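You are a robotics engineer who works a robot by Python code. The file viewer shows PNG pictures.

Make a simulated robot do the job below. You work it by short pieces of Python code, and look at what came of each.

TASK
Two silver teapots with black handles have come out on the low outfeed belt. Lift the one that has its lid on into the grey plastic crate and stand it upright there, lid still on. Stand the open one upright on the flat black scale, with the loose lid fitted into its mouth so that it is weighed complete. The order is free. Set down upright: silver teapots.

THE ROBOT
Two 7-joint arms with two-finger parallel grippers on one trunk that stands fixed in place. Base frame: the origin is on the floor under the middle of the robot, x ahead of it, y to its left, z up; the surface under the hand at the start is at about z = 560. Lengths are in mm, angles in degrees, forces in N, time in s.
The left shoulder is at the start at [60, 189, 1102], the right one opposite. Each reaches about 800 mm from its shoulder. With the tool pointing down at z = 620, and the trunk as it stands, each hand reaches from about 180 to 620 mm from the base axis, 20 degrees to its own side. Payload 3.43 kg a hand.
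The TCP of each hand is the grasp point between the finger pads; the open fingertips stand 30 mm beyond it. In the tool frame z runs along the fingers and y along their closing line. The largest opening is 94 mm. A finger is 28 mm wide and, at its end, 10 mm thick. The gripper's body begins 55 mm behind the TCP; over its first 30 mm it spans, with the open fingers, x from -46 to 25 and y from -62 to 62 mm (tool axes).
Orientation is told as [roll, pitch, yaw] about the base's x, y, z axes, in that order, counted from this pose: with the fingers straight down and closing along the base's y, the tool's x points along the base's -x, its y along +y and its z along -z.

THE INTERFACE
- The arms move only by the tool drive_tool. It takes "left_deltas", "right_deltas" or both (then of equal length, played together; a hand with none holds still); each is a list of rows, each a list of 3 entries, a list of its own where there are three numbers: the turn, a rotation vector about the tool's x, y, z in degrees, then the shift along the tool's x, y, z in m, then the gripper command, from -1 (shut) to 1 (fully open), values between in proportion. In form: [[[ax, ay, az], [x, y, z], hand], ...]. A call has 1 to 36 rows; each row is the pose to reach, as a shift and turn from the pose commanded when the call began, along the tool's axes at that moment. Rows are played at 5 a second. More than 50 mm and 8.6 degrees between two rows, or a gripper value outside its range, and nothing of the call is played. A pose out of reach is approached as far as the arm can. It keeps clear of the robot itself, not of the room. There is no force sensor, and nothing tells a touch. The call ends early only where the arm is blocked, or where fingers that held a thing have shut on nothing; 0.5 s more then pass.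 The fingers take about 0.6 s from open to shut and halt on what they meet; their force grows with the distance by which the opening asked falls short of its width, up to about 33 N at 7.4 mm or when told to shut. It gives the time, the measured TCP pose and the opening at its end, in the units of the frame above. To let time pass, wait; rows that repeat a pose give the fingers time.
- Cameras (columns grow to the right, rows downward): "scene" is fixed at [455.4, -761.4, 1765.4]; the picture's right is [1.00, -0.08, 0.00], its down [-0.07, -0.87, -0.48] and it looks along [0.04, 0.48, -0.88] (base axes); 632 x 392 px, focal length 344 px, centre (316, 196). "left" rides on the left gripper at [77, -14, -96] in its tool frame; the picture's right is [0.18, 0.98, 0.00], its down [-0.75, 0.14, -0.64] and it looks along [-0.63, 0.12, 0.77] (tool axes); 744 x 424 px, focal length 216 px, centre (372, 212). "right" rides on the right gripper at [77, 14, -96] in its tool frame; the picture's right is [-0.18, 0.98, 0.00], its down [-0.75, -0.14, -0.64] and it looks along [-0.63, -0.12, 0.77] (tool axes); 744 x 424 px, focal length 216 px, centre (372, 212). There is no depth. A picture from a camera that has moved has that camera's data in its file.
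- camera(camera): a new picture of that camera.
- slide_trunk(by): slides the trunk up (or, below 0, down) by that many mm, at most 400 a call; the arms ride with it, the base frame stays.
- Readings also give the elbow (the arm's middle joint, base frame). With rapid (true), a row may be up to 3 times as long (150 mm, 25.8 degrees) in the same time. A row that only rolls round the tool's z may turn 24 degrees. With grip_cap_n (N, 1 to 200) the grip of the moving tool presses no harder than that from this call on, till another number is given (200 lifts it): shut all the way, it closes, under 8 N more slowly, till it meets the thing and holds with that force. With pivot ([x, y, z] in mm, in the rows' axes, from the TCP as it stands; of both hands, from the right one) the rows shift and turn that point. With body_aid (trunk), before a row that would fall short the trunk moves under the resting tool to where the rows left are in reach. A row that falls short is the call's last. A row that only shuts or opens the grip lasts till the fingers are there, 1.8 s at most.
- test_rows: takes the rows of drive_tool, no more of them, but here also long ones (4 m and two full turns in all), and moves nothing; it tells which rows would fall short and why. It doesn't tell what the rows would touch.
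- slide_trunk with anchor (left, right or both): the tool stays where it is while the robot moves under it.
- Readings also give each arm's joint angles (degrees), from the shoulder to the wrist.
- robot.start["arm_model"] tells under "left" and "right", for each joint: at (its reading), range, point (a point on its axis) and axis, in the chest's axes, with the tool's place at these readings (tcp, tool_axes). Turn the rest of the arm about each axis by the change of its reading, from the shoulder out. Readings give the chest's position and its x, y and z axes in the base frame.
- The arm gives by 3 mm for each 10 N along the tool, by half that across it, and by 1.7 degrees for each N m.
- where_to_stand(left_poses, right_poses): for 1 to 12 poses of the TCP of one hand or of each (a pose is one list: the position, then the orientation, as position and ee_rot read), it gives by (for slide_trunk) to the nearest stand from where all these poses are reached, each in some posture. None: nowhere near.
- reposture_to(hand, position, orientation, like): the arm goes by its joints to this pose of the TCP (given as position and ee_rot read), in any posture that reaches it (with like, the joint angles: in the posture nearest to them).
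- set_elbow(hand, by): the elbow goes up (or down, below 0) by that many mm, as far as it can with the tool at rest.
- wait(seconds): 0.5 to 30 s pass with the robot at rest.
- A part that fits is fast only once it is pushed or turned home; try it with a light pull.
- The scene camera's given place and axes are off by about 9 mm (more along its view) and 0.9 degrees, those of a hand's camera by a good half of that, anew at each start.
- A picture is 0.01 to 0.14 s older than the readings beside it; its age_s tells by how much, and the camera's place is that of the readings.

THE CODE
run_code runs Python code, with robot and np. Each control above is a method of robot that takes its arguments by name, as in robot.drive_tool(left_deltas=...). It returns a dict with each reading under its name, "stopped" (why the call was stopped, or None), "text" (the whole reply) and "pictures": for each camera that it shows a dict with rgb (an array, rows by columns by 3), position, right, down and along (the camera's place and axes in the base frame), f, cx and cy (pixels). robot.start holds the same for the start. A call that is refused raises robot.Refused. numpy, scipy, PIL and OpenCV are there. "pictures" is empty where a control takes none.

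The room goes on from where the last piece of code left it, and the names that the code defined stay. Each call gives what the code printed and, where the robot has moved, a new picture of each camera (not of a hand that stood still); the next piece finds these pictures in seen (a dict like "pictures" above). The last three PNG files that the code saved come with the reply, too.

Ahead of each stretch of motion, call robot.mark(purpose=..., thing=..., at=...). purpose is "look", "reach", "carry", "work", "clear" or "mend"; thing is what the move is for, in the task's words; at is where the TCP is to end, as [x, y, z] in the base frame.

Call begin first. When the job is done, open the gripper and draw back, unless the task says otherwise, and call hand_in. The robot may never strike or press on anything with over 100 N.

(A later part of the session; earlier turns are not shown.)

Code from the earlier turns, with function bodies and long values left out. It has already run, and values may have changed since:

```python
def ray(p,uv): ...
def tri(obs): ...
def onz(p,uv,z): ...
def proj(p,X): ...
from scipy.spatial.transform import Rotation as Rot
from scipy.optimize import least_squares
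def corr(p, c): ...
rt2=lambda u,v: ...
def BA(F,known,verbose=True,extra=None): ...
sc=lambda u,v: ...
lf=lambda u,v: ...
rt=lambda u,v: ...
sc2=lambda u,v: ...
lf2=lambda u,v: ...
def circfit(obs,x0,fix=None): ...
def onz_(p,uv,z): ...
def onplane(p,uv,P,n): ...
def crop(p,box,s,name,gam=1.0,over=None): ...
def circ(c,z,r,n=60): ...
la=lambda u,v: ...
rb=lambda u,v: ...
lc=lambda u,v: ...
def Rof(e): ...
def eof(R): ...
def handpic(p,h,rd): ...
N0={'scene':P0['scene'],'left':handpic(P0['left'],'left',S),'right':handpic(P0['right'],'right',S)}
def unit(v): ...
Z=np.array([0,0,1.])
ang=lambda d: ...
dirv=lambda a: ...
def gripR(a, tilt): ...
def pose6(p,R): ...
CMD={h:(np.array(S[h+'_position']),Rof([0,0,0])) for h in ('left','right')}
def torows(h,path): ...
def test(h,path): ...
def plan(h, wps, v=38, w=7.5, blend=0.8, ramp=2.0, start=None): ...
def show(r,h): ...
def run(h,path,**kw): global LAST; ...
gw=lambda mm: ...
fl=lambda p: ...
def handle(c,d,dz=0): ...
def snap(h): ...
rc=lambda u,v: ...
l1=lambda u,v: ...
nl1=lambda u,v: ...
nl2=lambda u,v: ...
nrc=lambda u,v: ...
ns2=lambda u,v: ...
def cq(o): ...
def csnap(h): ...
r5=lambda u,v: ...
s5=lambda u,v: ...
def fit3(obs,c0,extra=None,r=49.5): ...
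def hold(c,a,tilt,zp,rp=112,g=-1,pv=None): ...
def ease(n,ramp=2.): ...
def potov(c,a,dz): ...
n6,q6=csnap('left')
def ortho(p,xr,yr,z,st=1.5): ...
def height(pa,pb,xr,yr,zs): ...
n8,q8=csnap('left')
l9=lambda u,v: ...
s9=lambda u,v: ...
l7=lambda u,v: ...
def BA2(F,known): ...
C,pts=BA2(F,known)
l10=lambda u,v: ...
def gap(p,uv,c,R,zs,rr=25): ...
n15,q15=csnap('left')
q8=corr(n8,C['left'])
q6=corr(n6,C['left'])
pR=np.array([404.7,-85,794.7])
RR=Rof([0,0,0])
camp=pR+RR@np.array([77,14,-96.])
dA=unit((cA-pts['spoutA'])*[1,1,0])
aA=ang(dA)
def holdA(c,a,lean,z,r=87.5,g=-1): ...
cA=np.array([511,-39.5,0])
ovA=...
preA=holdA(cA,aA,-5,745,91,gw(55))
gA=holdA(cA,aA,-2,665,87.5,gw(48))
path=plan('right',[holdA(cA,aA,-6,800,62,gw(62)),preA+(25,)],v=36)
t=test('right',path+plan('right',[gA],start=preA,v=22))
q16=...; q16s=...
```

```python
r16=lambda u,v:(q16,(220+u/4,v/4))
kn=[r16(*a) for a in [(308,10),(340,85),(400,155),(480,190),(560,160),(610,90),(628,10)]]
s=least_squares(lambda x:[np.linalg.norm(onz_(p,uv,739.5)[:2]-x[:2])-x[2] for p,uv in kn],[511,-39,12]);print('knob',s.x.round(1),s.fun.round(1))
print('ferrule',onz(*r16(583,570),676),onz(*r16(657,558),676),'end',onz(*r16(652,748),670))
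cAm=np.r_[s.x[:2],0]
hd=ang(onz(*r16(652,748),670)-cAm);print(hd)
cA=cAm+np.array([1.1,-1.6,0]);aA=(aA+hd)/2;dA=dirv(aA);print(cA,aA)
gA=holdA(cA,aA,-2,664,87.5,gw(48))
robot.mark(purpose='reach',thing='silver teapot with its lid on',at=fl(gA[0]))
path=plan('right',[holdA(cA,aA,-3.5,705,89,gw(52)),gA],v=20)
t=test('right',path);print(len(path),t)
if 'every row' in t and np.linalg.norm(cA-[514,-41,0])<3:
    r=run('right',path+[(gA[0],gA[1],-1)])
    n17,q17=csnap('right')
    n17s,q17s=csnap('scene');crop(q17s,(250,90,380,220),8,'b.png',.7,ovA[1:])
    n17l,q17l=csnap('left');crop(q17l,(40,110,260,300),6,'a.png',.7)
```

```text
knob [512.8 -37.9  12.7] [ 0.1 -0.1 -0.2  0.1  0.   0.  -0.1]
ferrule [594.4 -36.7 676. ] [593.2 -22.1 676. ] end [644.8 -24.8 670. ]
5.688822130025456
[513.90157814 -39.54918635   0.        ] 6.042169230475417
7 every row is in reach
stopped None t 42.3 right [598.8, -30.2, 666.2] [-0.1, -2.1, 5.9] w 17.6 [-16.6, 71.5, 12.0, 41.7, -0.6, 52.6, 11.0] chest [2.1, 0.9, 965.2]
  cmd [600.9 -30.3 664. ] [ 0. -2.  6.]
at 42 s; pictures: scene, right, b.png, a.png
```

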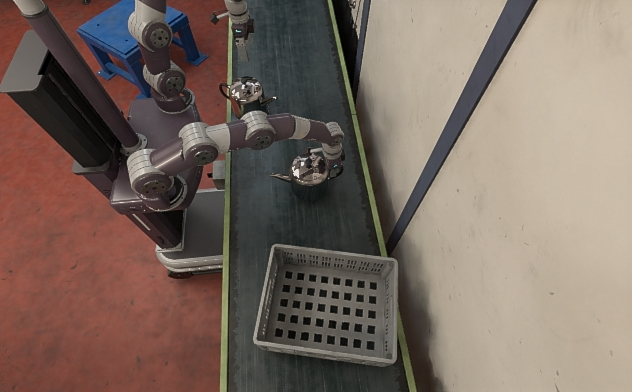

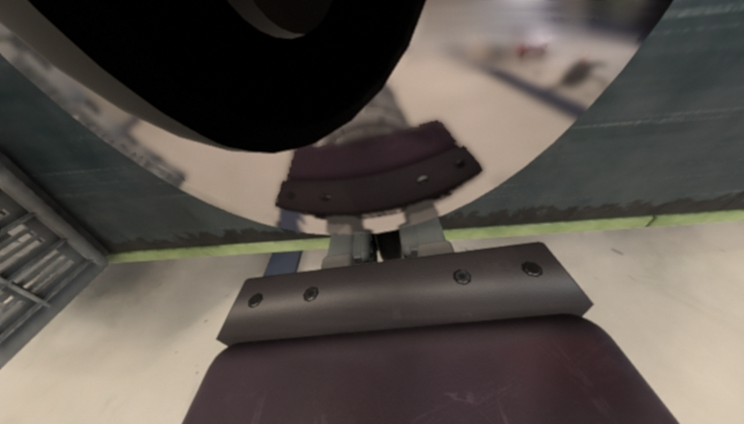

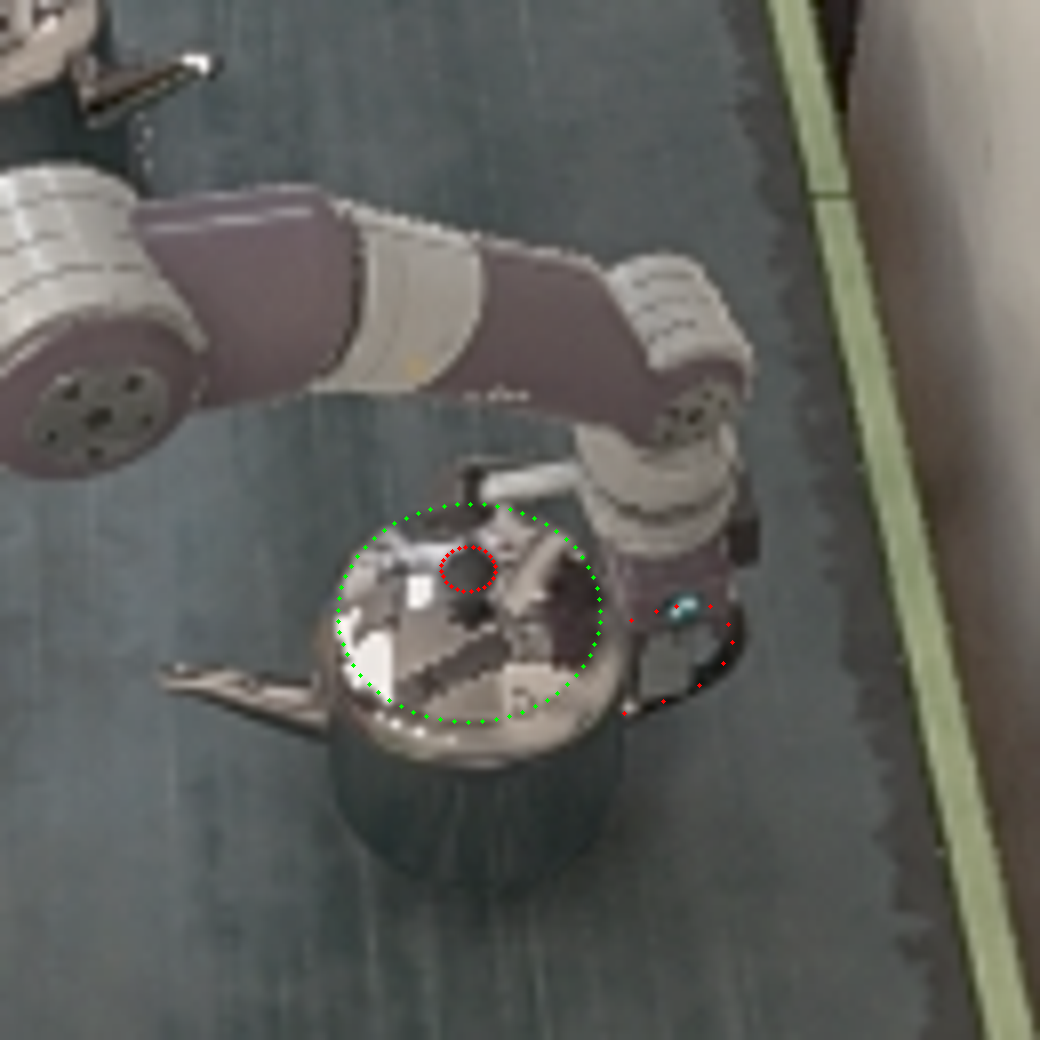

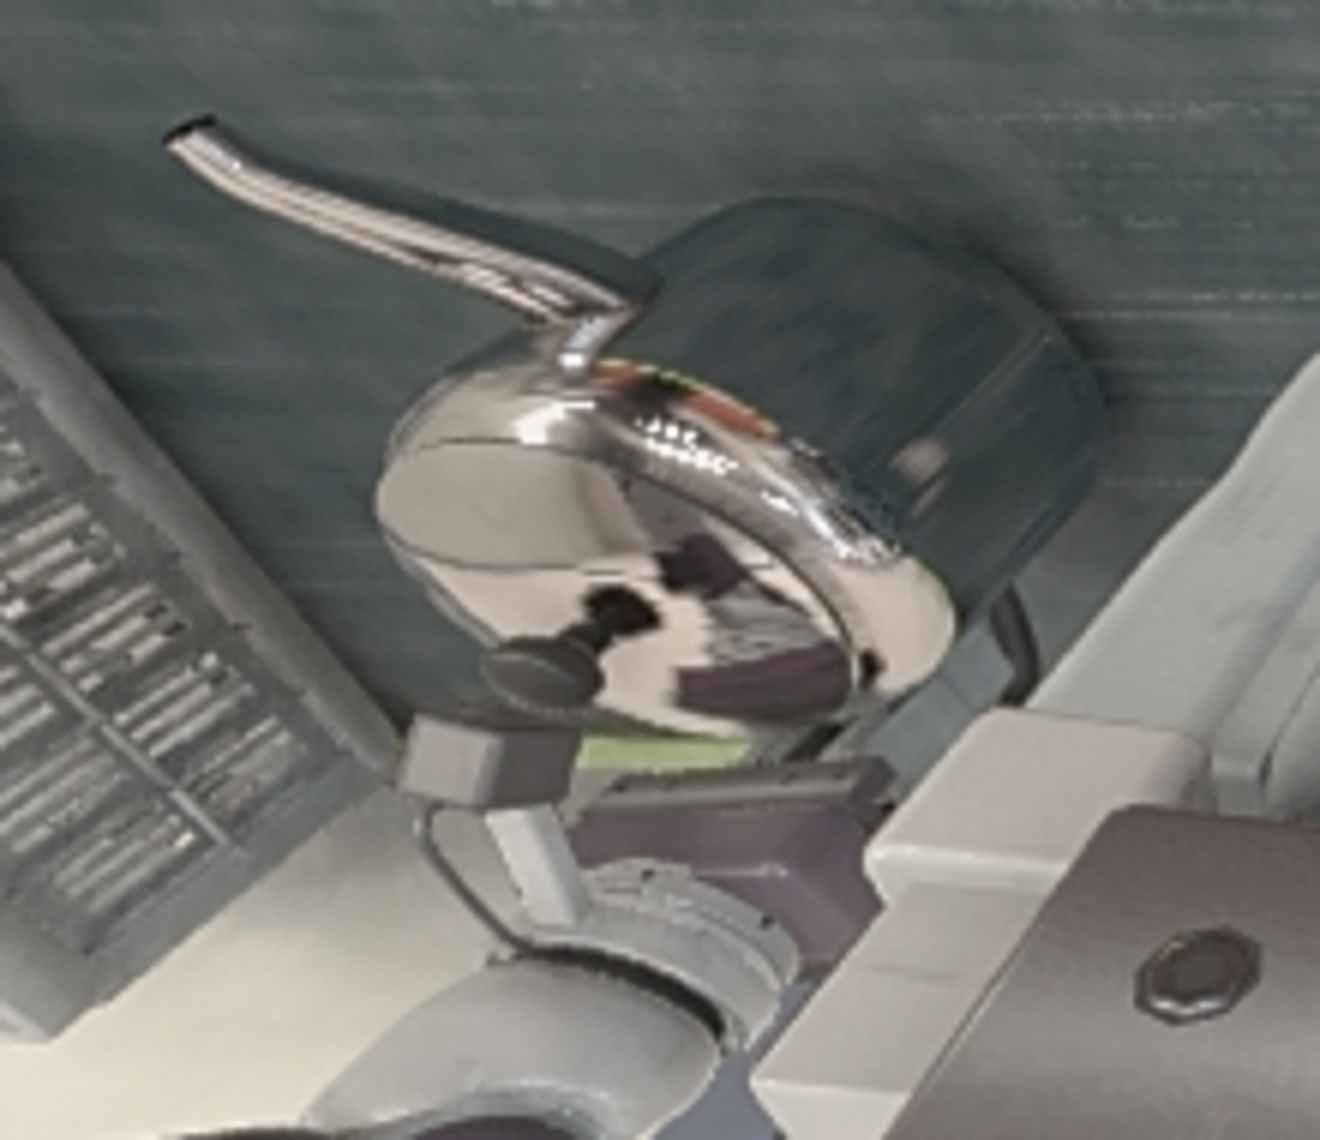

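```python
cC=np.array([527,-525,0.])
robot.mark(purpose='carry',thing='silver teapot with its lid on',at=fl(holdA(cC,167,2,675)[0]))
c1=cA+np.array([-28,-10,0])
up1=holdA(c1,aA,0,706)
path=plan('right',[holdA(cA+np.array([-3,-1,0]),aA,-2,682),up1],v=12,ramp=1.5)
t=test('right',path);print(len(path),t)
if 'every row' in t:
    r=run('right',path)
    d=c1-cA+Z*42
    ov=[(X+d,c) for X,c in ovA[1:]]+[(pts['spoutA']+d,(255,255,0))]
    n18,q18=csnap('right')
    n18s,q18s=csnap('scene');crop(q18s,(250,90,380,220),8,'b.png',.7,ov)
    n18l,q18l=csnap('left');crop(q18l,(0,90,240,300),5,'a.png',.7,ov)
```

```text
7 every row is in reach
stopped None t 44.3 right [571.4, -40.9, 706.3] [0.1, -0.4, 6.1] w 17.6 [-16.2, 58.2, 17.2, 53.3, 0.1, 51.0, 10.1] chest [2.3, 0.7, 965.2]
  cmd [572.9 -40.3 706. ] [0. 0. 6.]
at 44 s; pictures: scene, right, b.png, a.png
```

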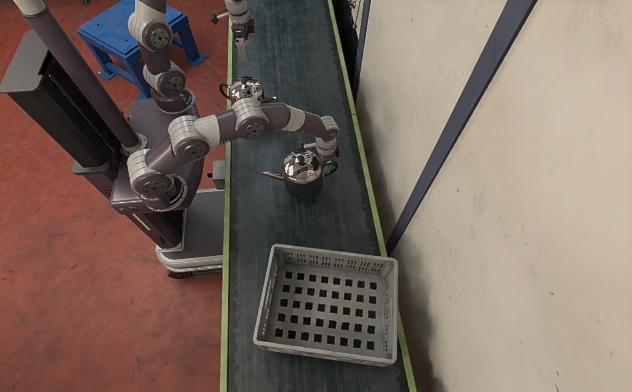

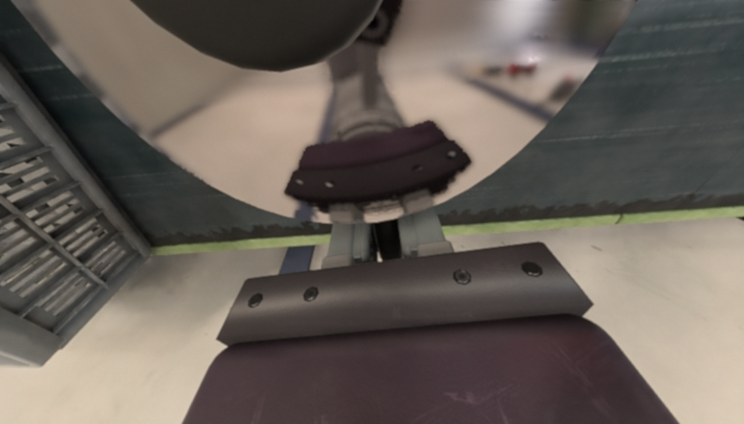

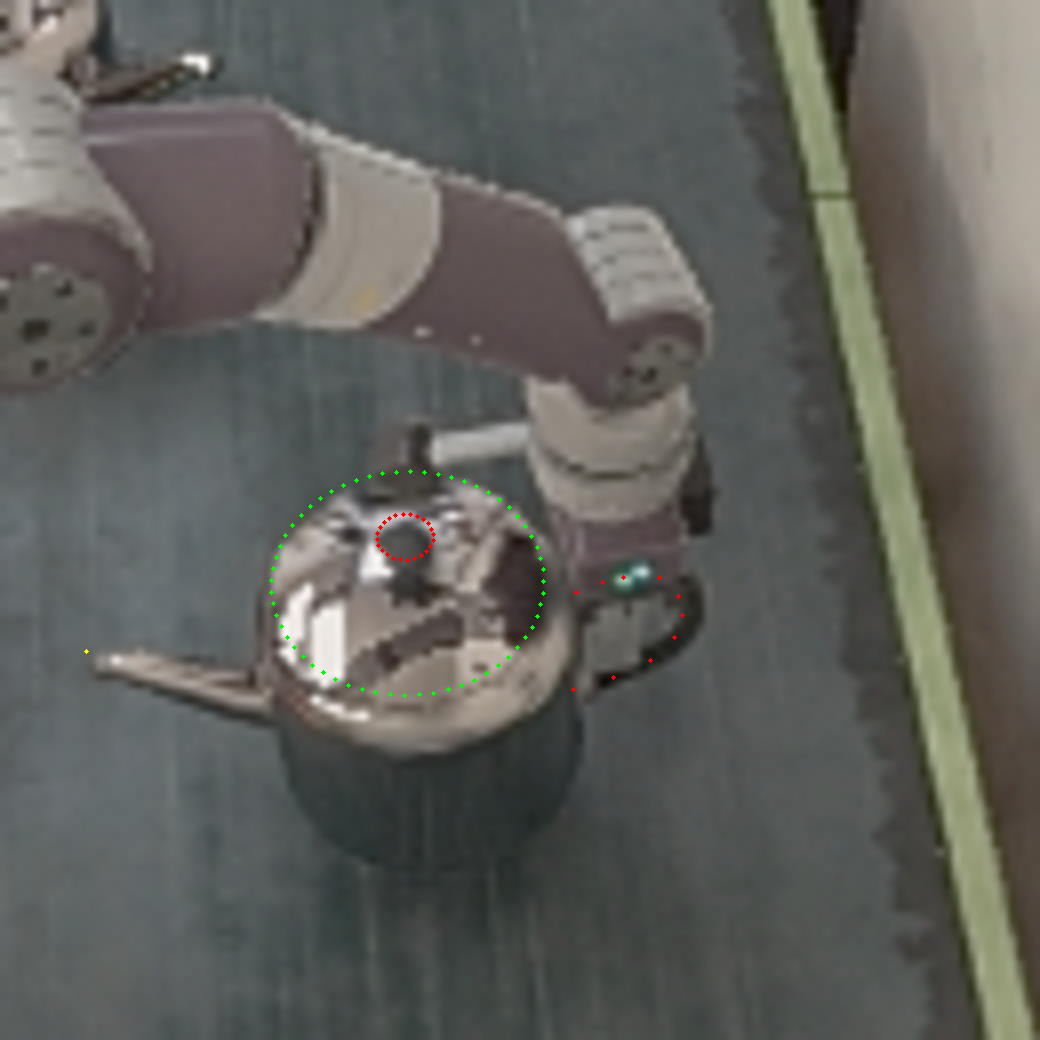

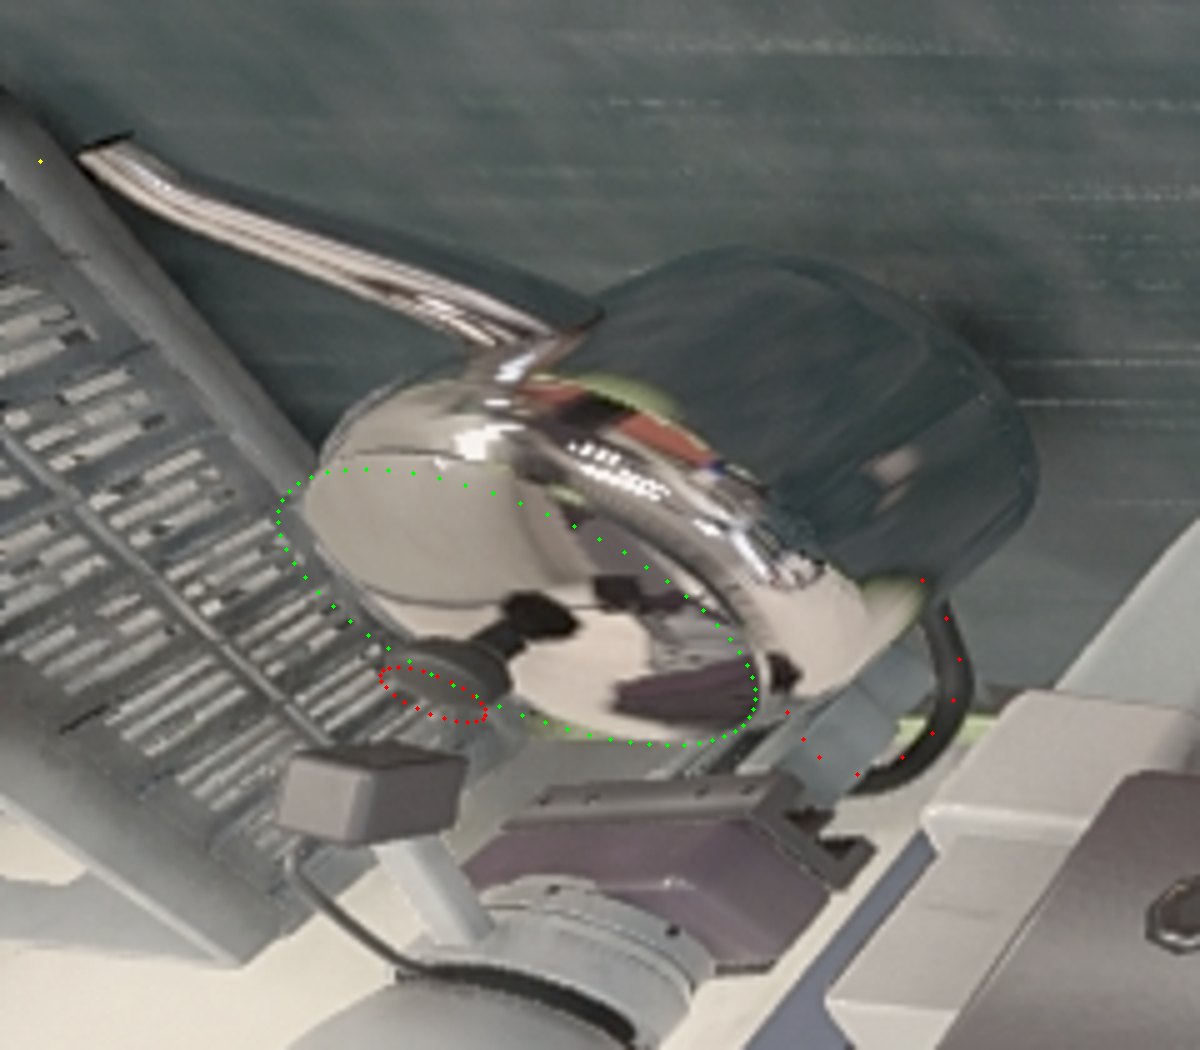

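```python
sp=tri([(q18l,(106/5,90+146/5)),(q18s,(250+97/8,90+661/8))]);kb=tri([(q18l,(440/5,90+680/5)),(q18s,(250+403/8,90+541/8))])
sp0=tri([(q17l,(40+189/6,110+130/6)),(q17s,(250+163/8,90+676/8))]);kb0=tri([(q17l,(40+532/6,110+682/6)),(q17s,(250+468/8,90+570/8))])
print(sp,kb,sp0,kb0)
el=lambda v:np.degrees(np.arctan2(v[2],np.linalg.norm(v[:2])))
sag=el(sp0[0]-kb0[0])-el(sp[0]-kb[0]);print('sag',sag,'knob rise',kb[0]-kb0[0])
qs=corr(N0['scene'],C['scene'])
cr=[onz(qs,(230+u/6,220+v/6),720) for u,v in [(258,143),(1005,230),(998,865),(135,740)]];print(cr,np.mean(cr,0))
cC=np.mean(cr,0)*[1,1,0]+np.array([-6,3,0]);aC=-188;lean=float(np.clip(sag,0,4))
wps=[holdA([465,-85,0],-25,lean,810),holdA([460,-170,0],-60,lean,865),holdA([485,-360,0],-125,lean,868),holdA(cC+[-3,8,0],aC+5,lean,862),holdA(cC,aC,lean,790)+(28,),holdA(cC,aC,lean,700)+(28,)]
path=plan('right',wps,v=32,w=7.6,ramp=2.5)
print(len(path));t=test('right',path[:36]);print(t)
if 'every row' in t and len(path)<=36 and 0<sag<5:
    r=run('right',path)
    dC=dirv(aC);cP=cC+dC*2
    ov=[(circ(cP,707.5+36,60.6),(0,255,0)),(circ(cP,740.5+36,12.2,24),(255,0,0)),(handle(cP,dC,36),(255,0,0)),(cP-dC*146+Z*(696.5+36),(255,255,0))]
    n19,q19=csnap('right')
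    n19s,q19s=csnap('scene');crop(q19s,(240,210,410,380),7,'b.png',.7,ov)
```

```text
(array([340.3, -63.5, 726.6]), array([1.5, 1.5])) (array([481.3, -49.3, 778.6]), array([0.8, 0.8])) (array([367.2, -55. , 697.2]), array([1.2, 1.2])) (array([511.1, -41. , 741.8]), array([0.3, 0.3]))
sag 3.006018487505539 knob rise [-29.8  -8.3  36.8]
[array([ 368. , -336.2,  720. ]), array([ 756. , -425.1,  720. ]), array([ 686.5, -719.8,  720. ]), array([ 298.2, -626.3,  720. ])] [ 527.175 -526.85   720.   ]
34
right hand would fall short: row 26, 27, 28, 29, 30, 31, 32, 33, 34 (row 26: joint 6 at its end (1 is at the shoulder); short by 10.0 mm and 334.0 degrees; another posture of the arm reaches the last pose; with body_aid the robot looks for a place from which the rows are in reach)
at 44 s; pictures: scene
```

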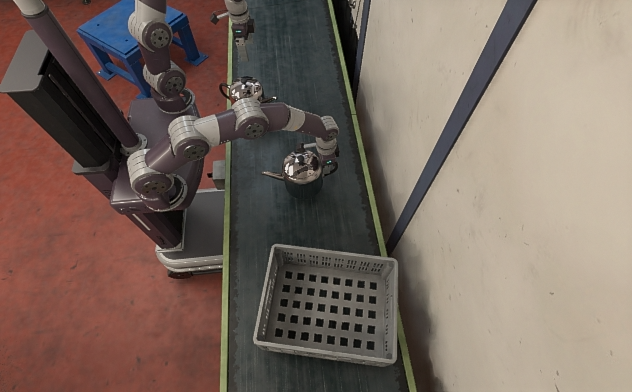

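```python
def torows(h,path):
    p0,Rr=CMD[h];rows=[];prev=np.zeros(3)
    for p,R,g in path:
        rv=np.degrees(Rot.from_matrix(Rr.T@R).as_rotvec());n=np.linalg.norm(rv)
        if n>1e-6:
            alt=rv*(n-360)/n
            if np.linalg.norm(alt-prev)<np.linalg.norm(rv-prev): rv=alt
        prev=rv
        rows.append([[float(v) for v in rv],[float(v) for v in Rr.T@(np.array(p)-p0)/1000],float(g)])
    return rows
t=test('right',path);print(t)
for p,R,g in path[8::2]:
    c=p+unit(R[:,0]*[1,1,0])*86;print(c[:2].round(0),'bottom',round(p[2]-107),'handle dir',round(ang(-R[:,0])))
if 'every row' in t:
    robot.mark(purpose='carry',thing='silver teapot with its lid on',at=fl(holdA(cC,aC,lean,675)[0]))
    r=run('right',path)
    dC=dirv(aC);cP=cC+dC*2
    ov=[(circ(cP,707.5+36,60.6),(0,255,0)),(circ(cP,740.5+36,12.2,24),(255,0,0)),(handle(cP,dC,36),(255,0,0)),(cP-dC*146+Z*(696.5+36),(255,255,0))]
    n19,q19=csnap('right')
    n19s,q19s=csnap('scene');crop(q19s,(240,210,410,380),7,'b.png',.7,ov)
```

```text
every row is in reach
[ 460. -146.] bottom 743 handle dir -51
[ 462. -183.] bottom 757 handle dir -65
[ 468. -219.] bottom 759 handle dir -80
[ 474. -261.] bottom 760 handle dir -95
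[ 480. -308.] bottom 760 handle dir -110
[ 486. -357.] bottom 761 handle dir -125
[ 499. -396.] bottom 759 handle dir -140
[ 510. -435.] bottom 758 handle dir -154
[ 516. -476.] bottom 756 handle dir -169
[ 517. -511.] bottom 744 handle dir 178
[ 519. -522.] bottom 697 handle dir 173
[ 520. -524.] bottom 642 handle dir 172
[ 520. -524.] bottom 598 handle dir 172
stopped None t 51.8 right [432.9, -511.7, 700.8] [0.0, 2.3, 172.1] w 17.6 [41.5, 57.4, 3.5, 80.8, 2.1, 36.3, 144.8] chest [1.9, -0.9, 965.8]
  cmd [ 434.5 -511.7  700. ] [  0.   3. 172.]
at 52 s; pictures: scene, right, b.png
```

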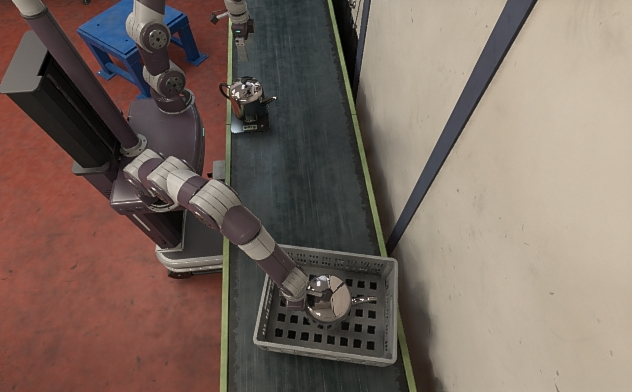

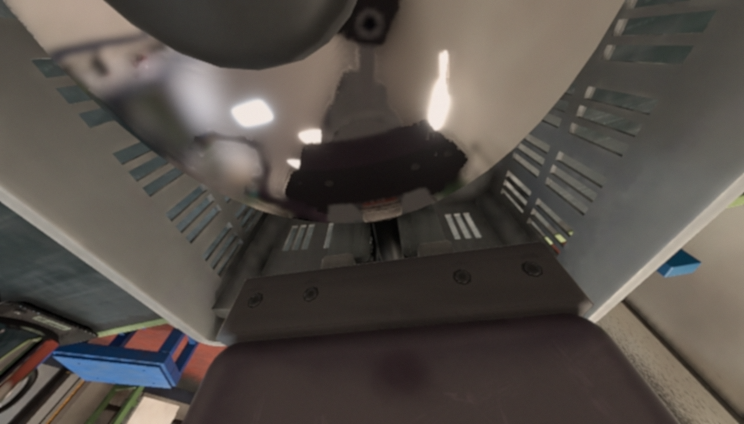

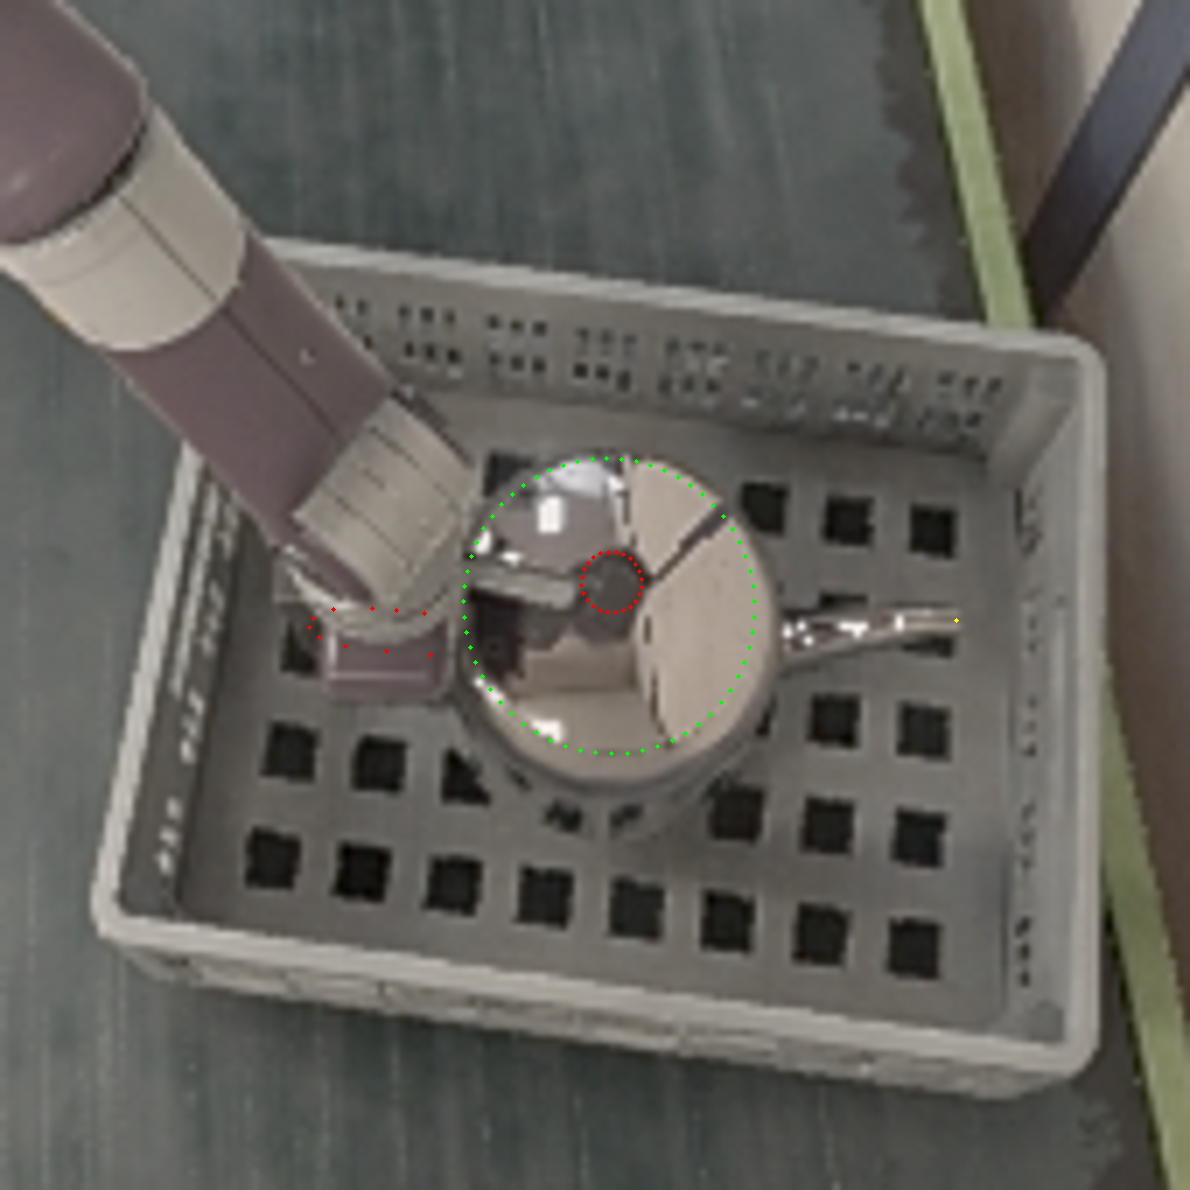

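```python
path=[holdA(cC,aC,lean,z) for z in (695,688,681,676,673)]
r=run('right',path)
n20,q20=csnap('right')
n20s,q20s=csnap('scene');crop(q20s,(240,210,410,380),7,'b.png',.7)
```

```text
stopped None t 53.3 right [433.3, -512.5, 678.4] [-0.1, 3.3, 171.9] w 17.6 [41.9, 60.0, 4.6, 79.4, 3.6, 33.4, 143.2] chest [1.9, -1.0, 965.2]
  cmd [ 434.5 -511.7  673. ] [  0.   3. 172.]
at 53 s; pictures: scene, right, b.png
```

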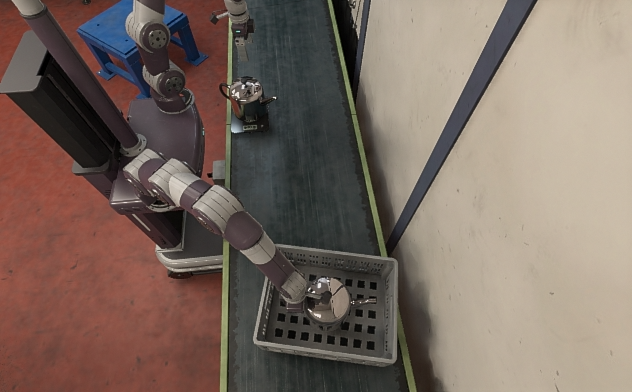

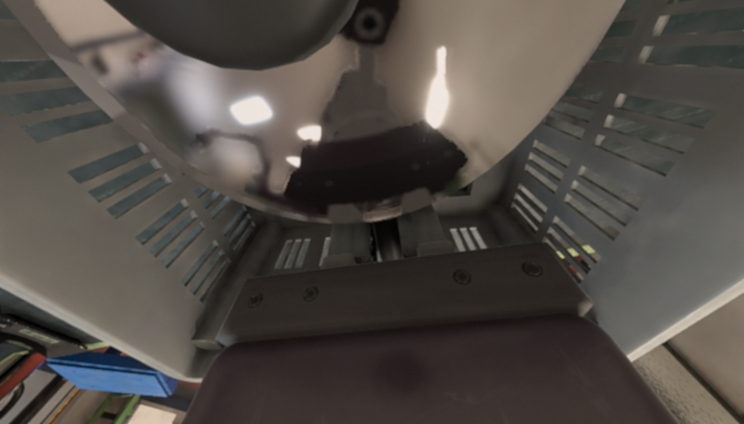

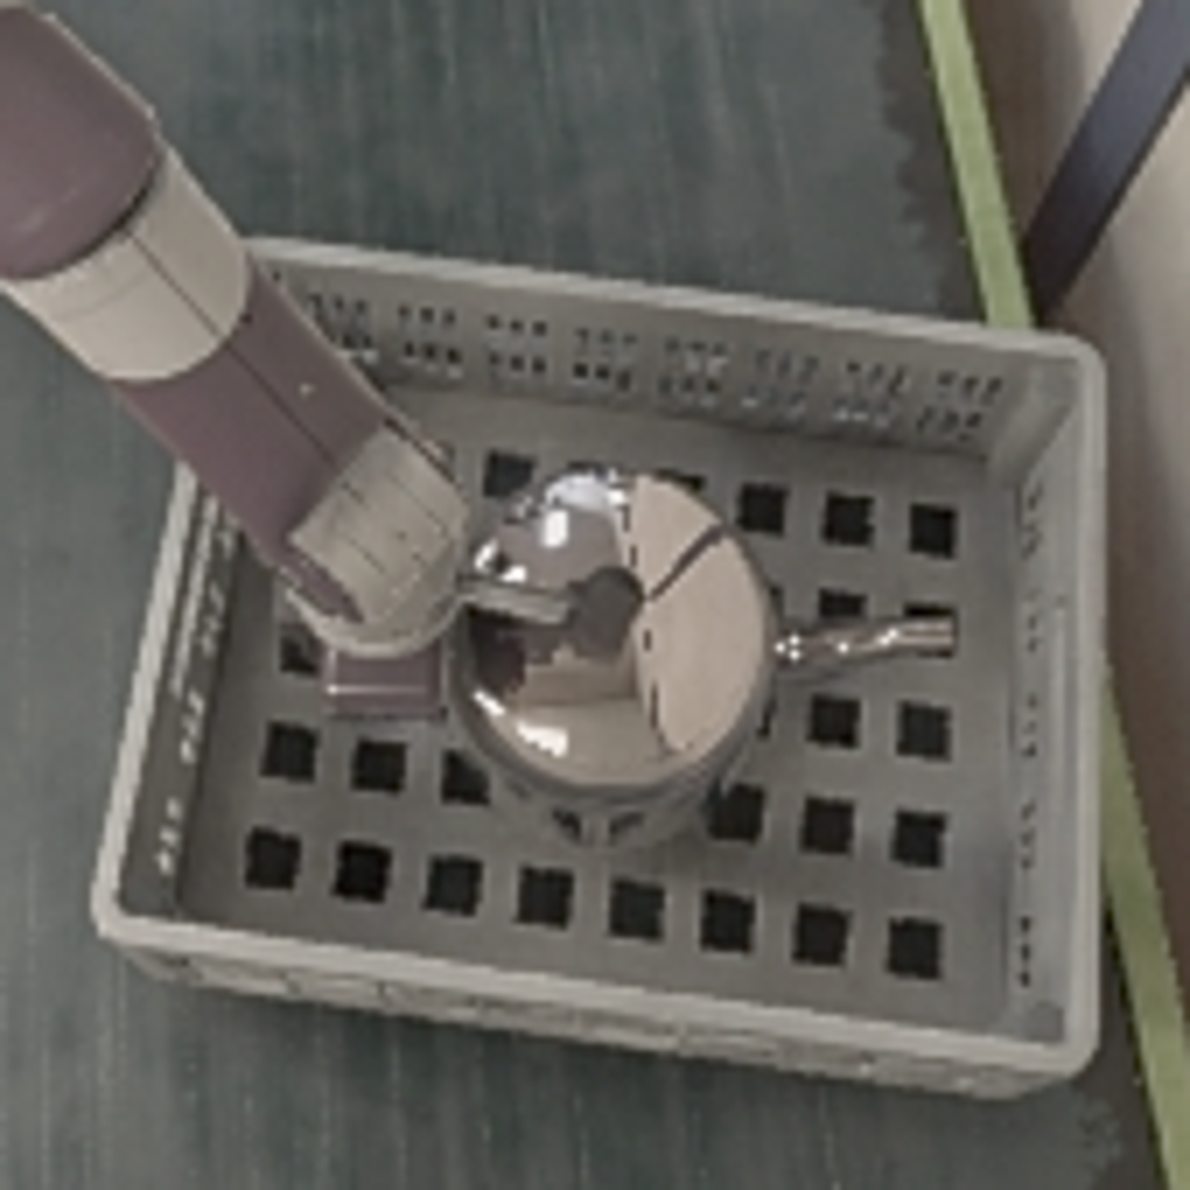

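```python
endR=holdA(cC,aC,0,890,135,1.0)
robot.mark(purpose='clear',thing='silver teapot with its lid on',at=fl(endR[0]))
p1=[holdA(cC,aC,lean,676),holdA(cC,aC,lean,676,g=gw(55))]
path=p1+plan('right',[holdA(cC,aC,lean,700,99,gw(60))+(18,),holdA(cC,aC,2,785,106,gw(75)),endR],start=p1[-1],v=34)
t=test('right',path);print(len(path),t)
if 'every row' in t: r=run('right',path)
n21,q21=csnap('right')
ov=[(circ(cP,719,60.6),(0,255,0)),(circ(cP,752,12.2,24),(255,0,0)),(handle(cP,dC,11.5),(255,0,0)),(cP-dC*146+Z*708,(255,255,0))]
n21s,q21s=csnap('scene');crop(q21s,(240,210,410,380),6,'b.png',.7,ov)
crop(q21s,(205,65,295,145),12,'a.png',.7)
crop(q21,(150,0,600,270),3,'c.png',.7,ov)
```

```text
12 right hand would fall short: row 11, 12 (row 11: joint 6 at its end (1 is at the shoulder); short by 9.0 mm and 0.0 degrees; the last pose is in reach with the trunk moved by 50.0 mm; with body_aid the robot looks for a place from which the rows are in reach)
at 53 s; pictures: scene, b.png, a.png, c.png
```

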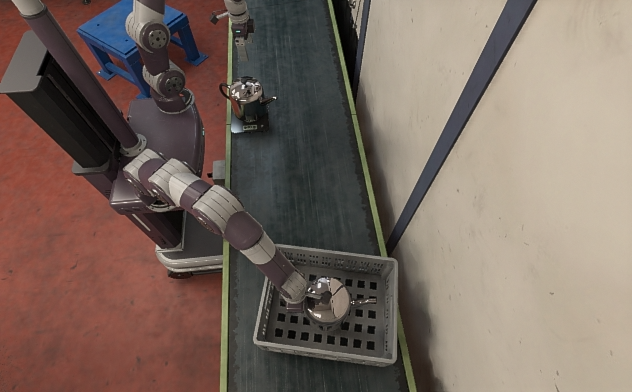

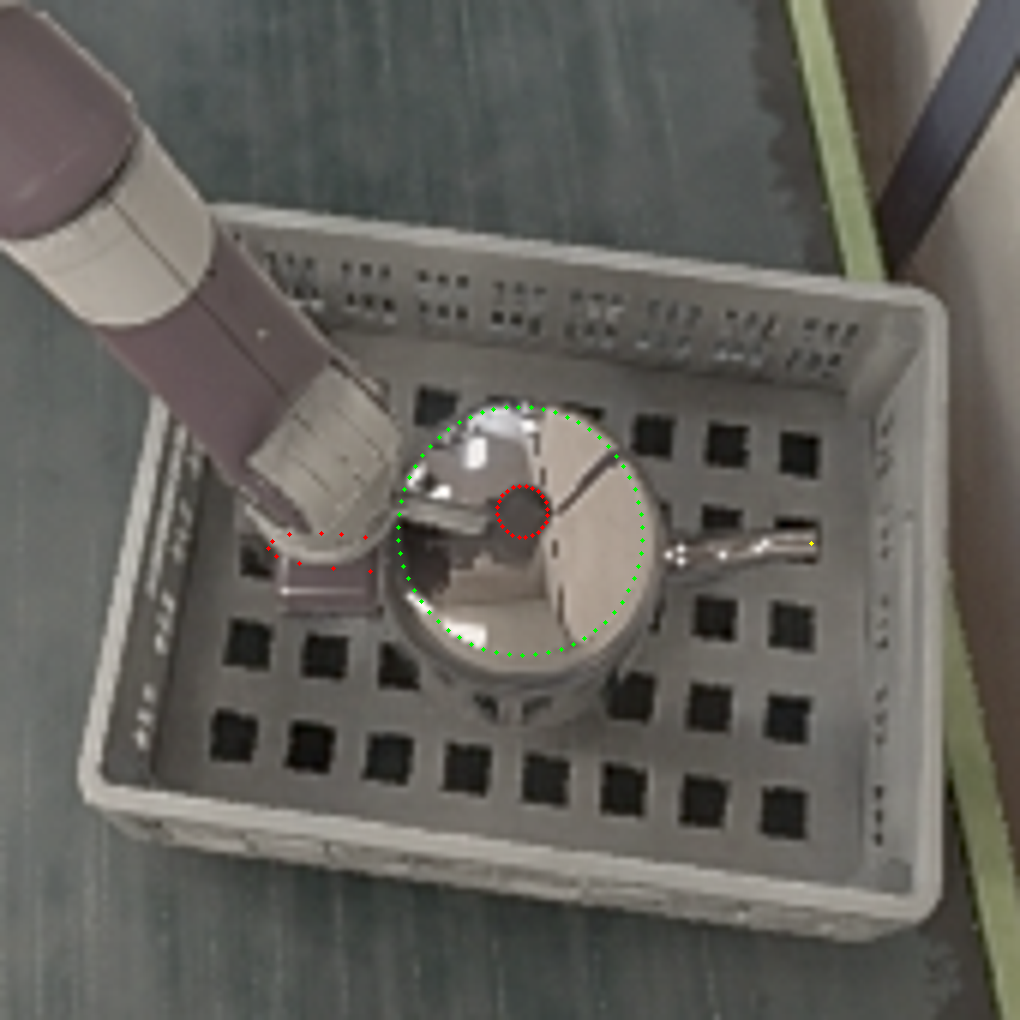

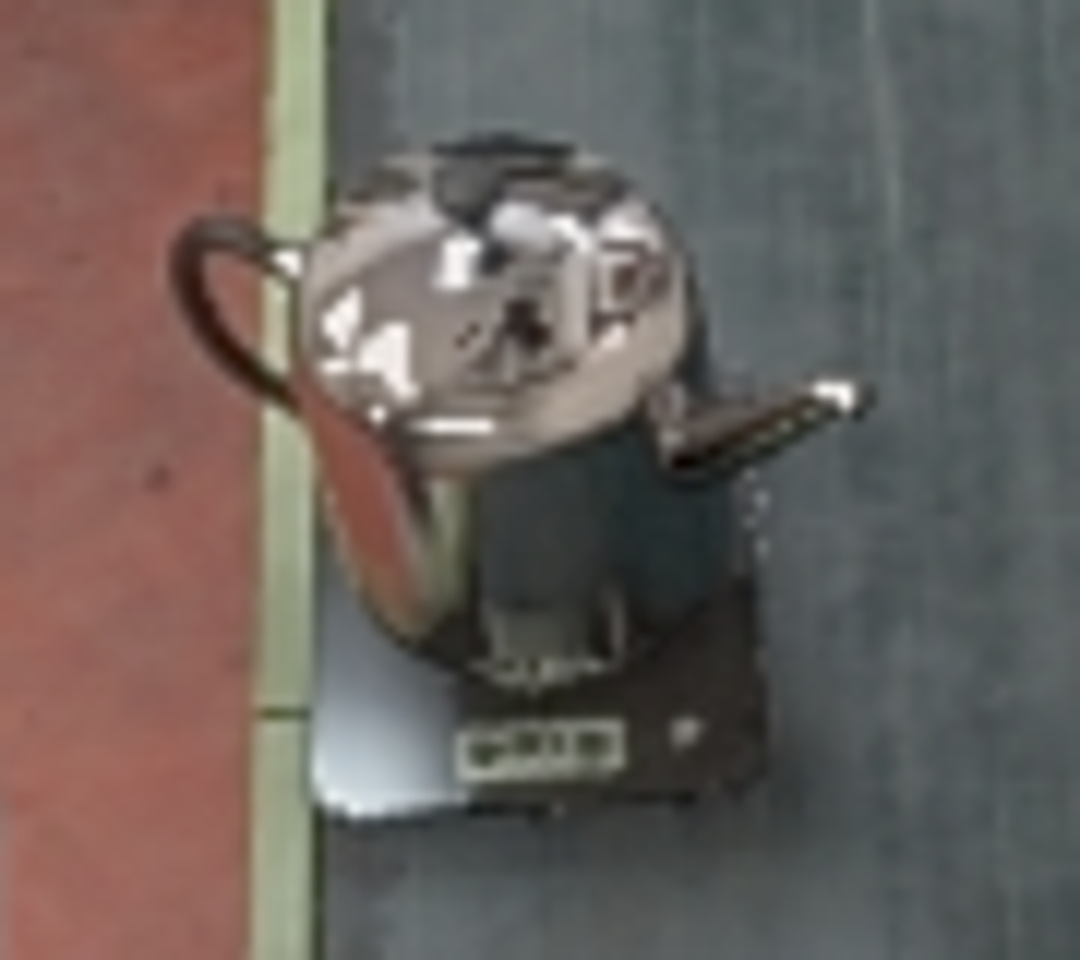

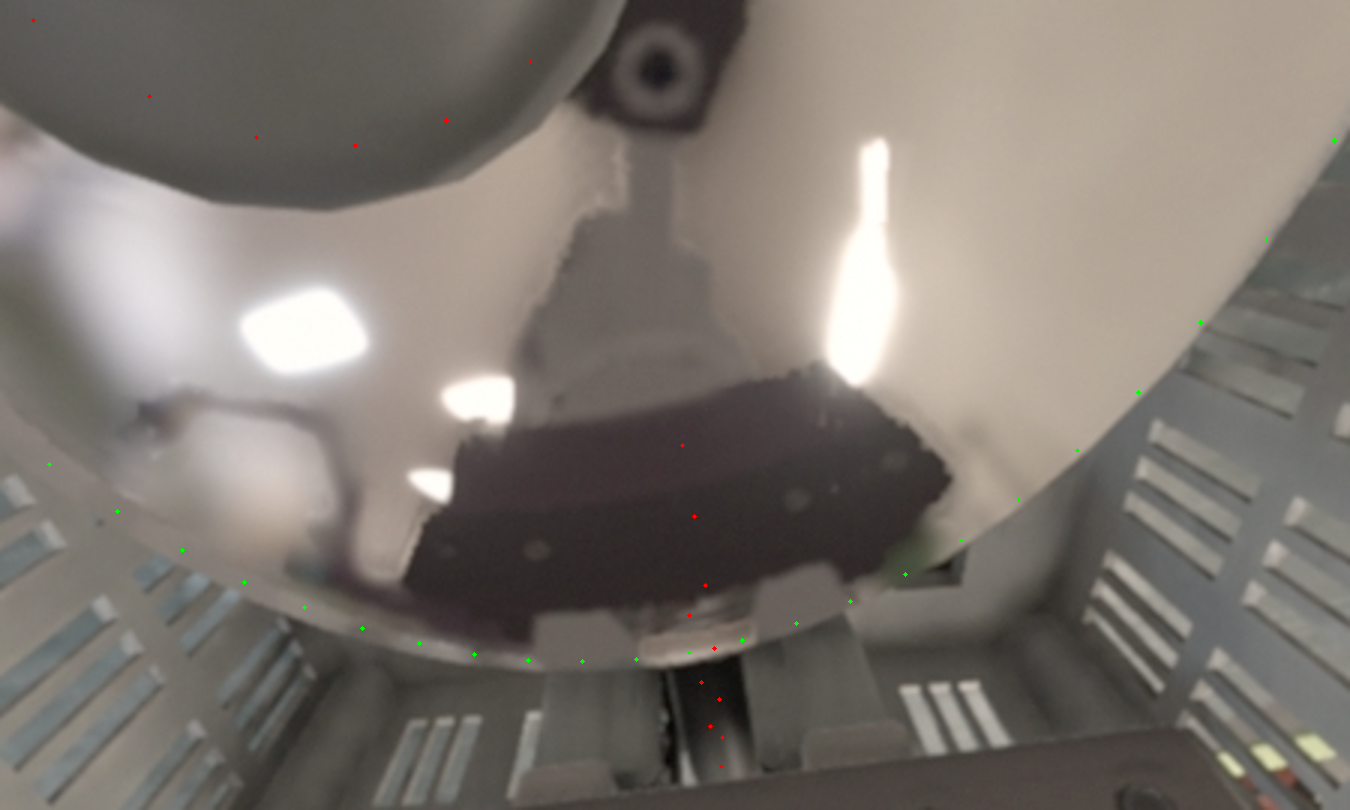

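```python
endR=holdA(cC,aC,5,870,135,1.0)
robot.mark(purpose='clear',thing='silver teapot with its lid on',at=fl(endR[0]))
path=p1+plan('right',[holdA(cC,aC,lean,700,99,gw(60))+(18,),holdA(cC,aC,3,785,106,gw(75)),endR],start=p1[-1],v=34)
t=test('right',path);print(len(path),t)
if 'every row' in t: r=run('right',path)
n21,q21=csnap('right')
n21s,q21s=csnap('scene');crop(q21s,(240,210,410,380),6,'b.png',.7,ov)
n21l,q21l=csnap('left');crop(q21l,(260,0,470,180),5,'a.png',.7,[(circ([284,376.3],727.5,60.6),(0,255,0)),(circ([284,376.3],760.5,12.2,24),(255,0,0))])
crop(q21,(150,0,600,270),3,'c.png',.7,ov)
```

```text
11 every row is in reach
stopped None t 56.8 right [385.0, -504.7, 871.8] [0.1, 4.8, 172.0] w 92.1 [45.6, 32.7, 0.8, 93.8, 4.0, 48.9, 139.9] chest [2.0, -1.0, 965.1]
  cmd [ 387.5 -505.1  870. ] [  0.   5. 172.]
at 57 s; pictures: scene, right, b.png, a.png, c.png
```

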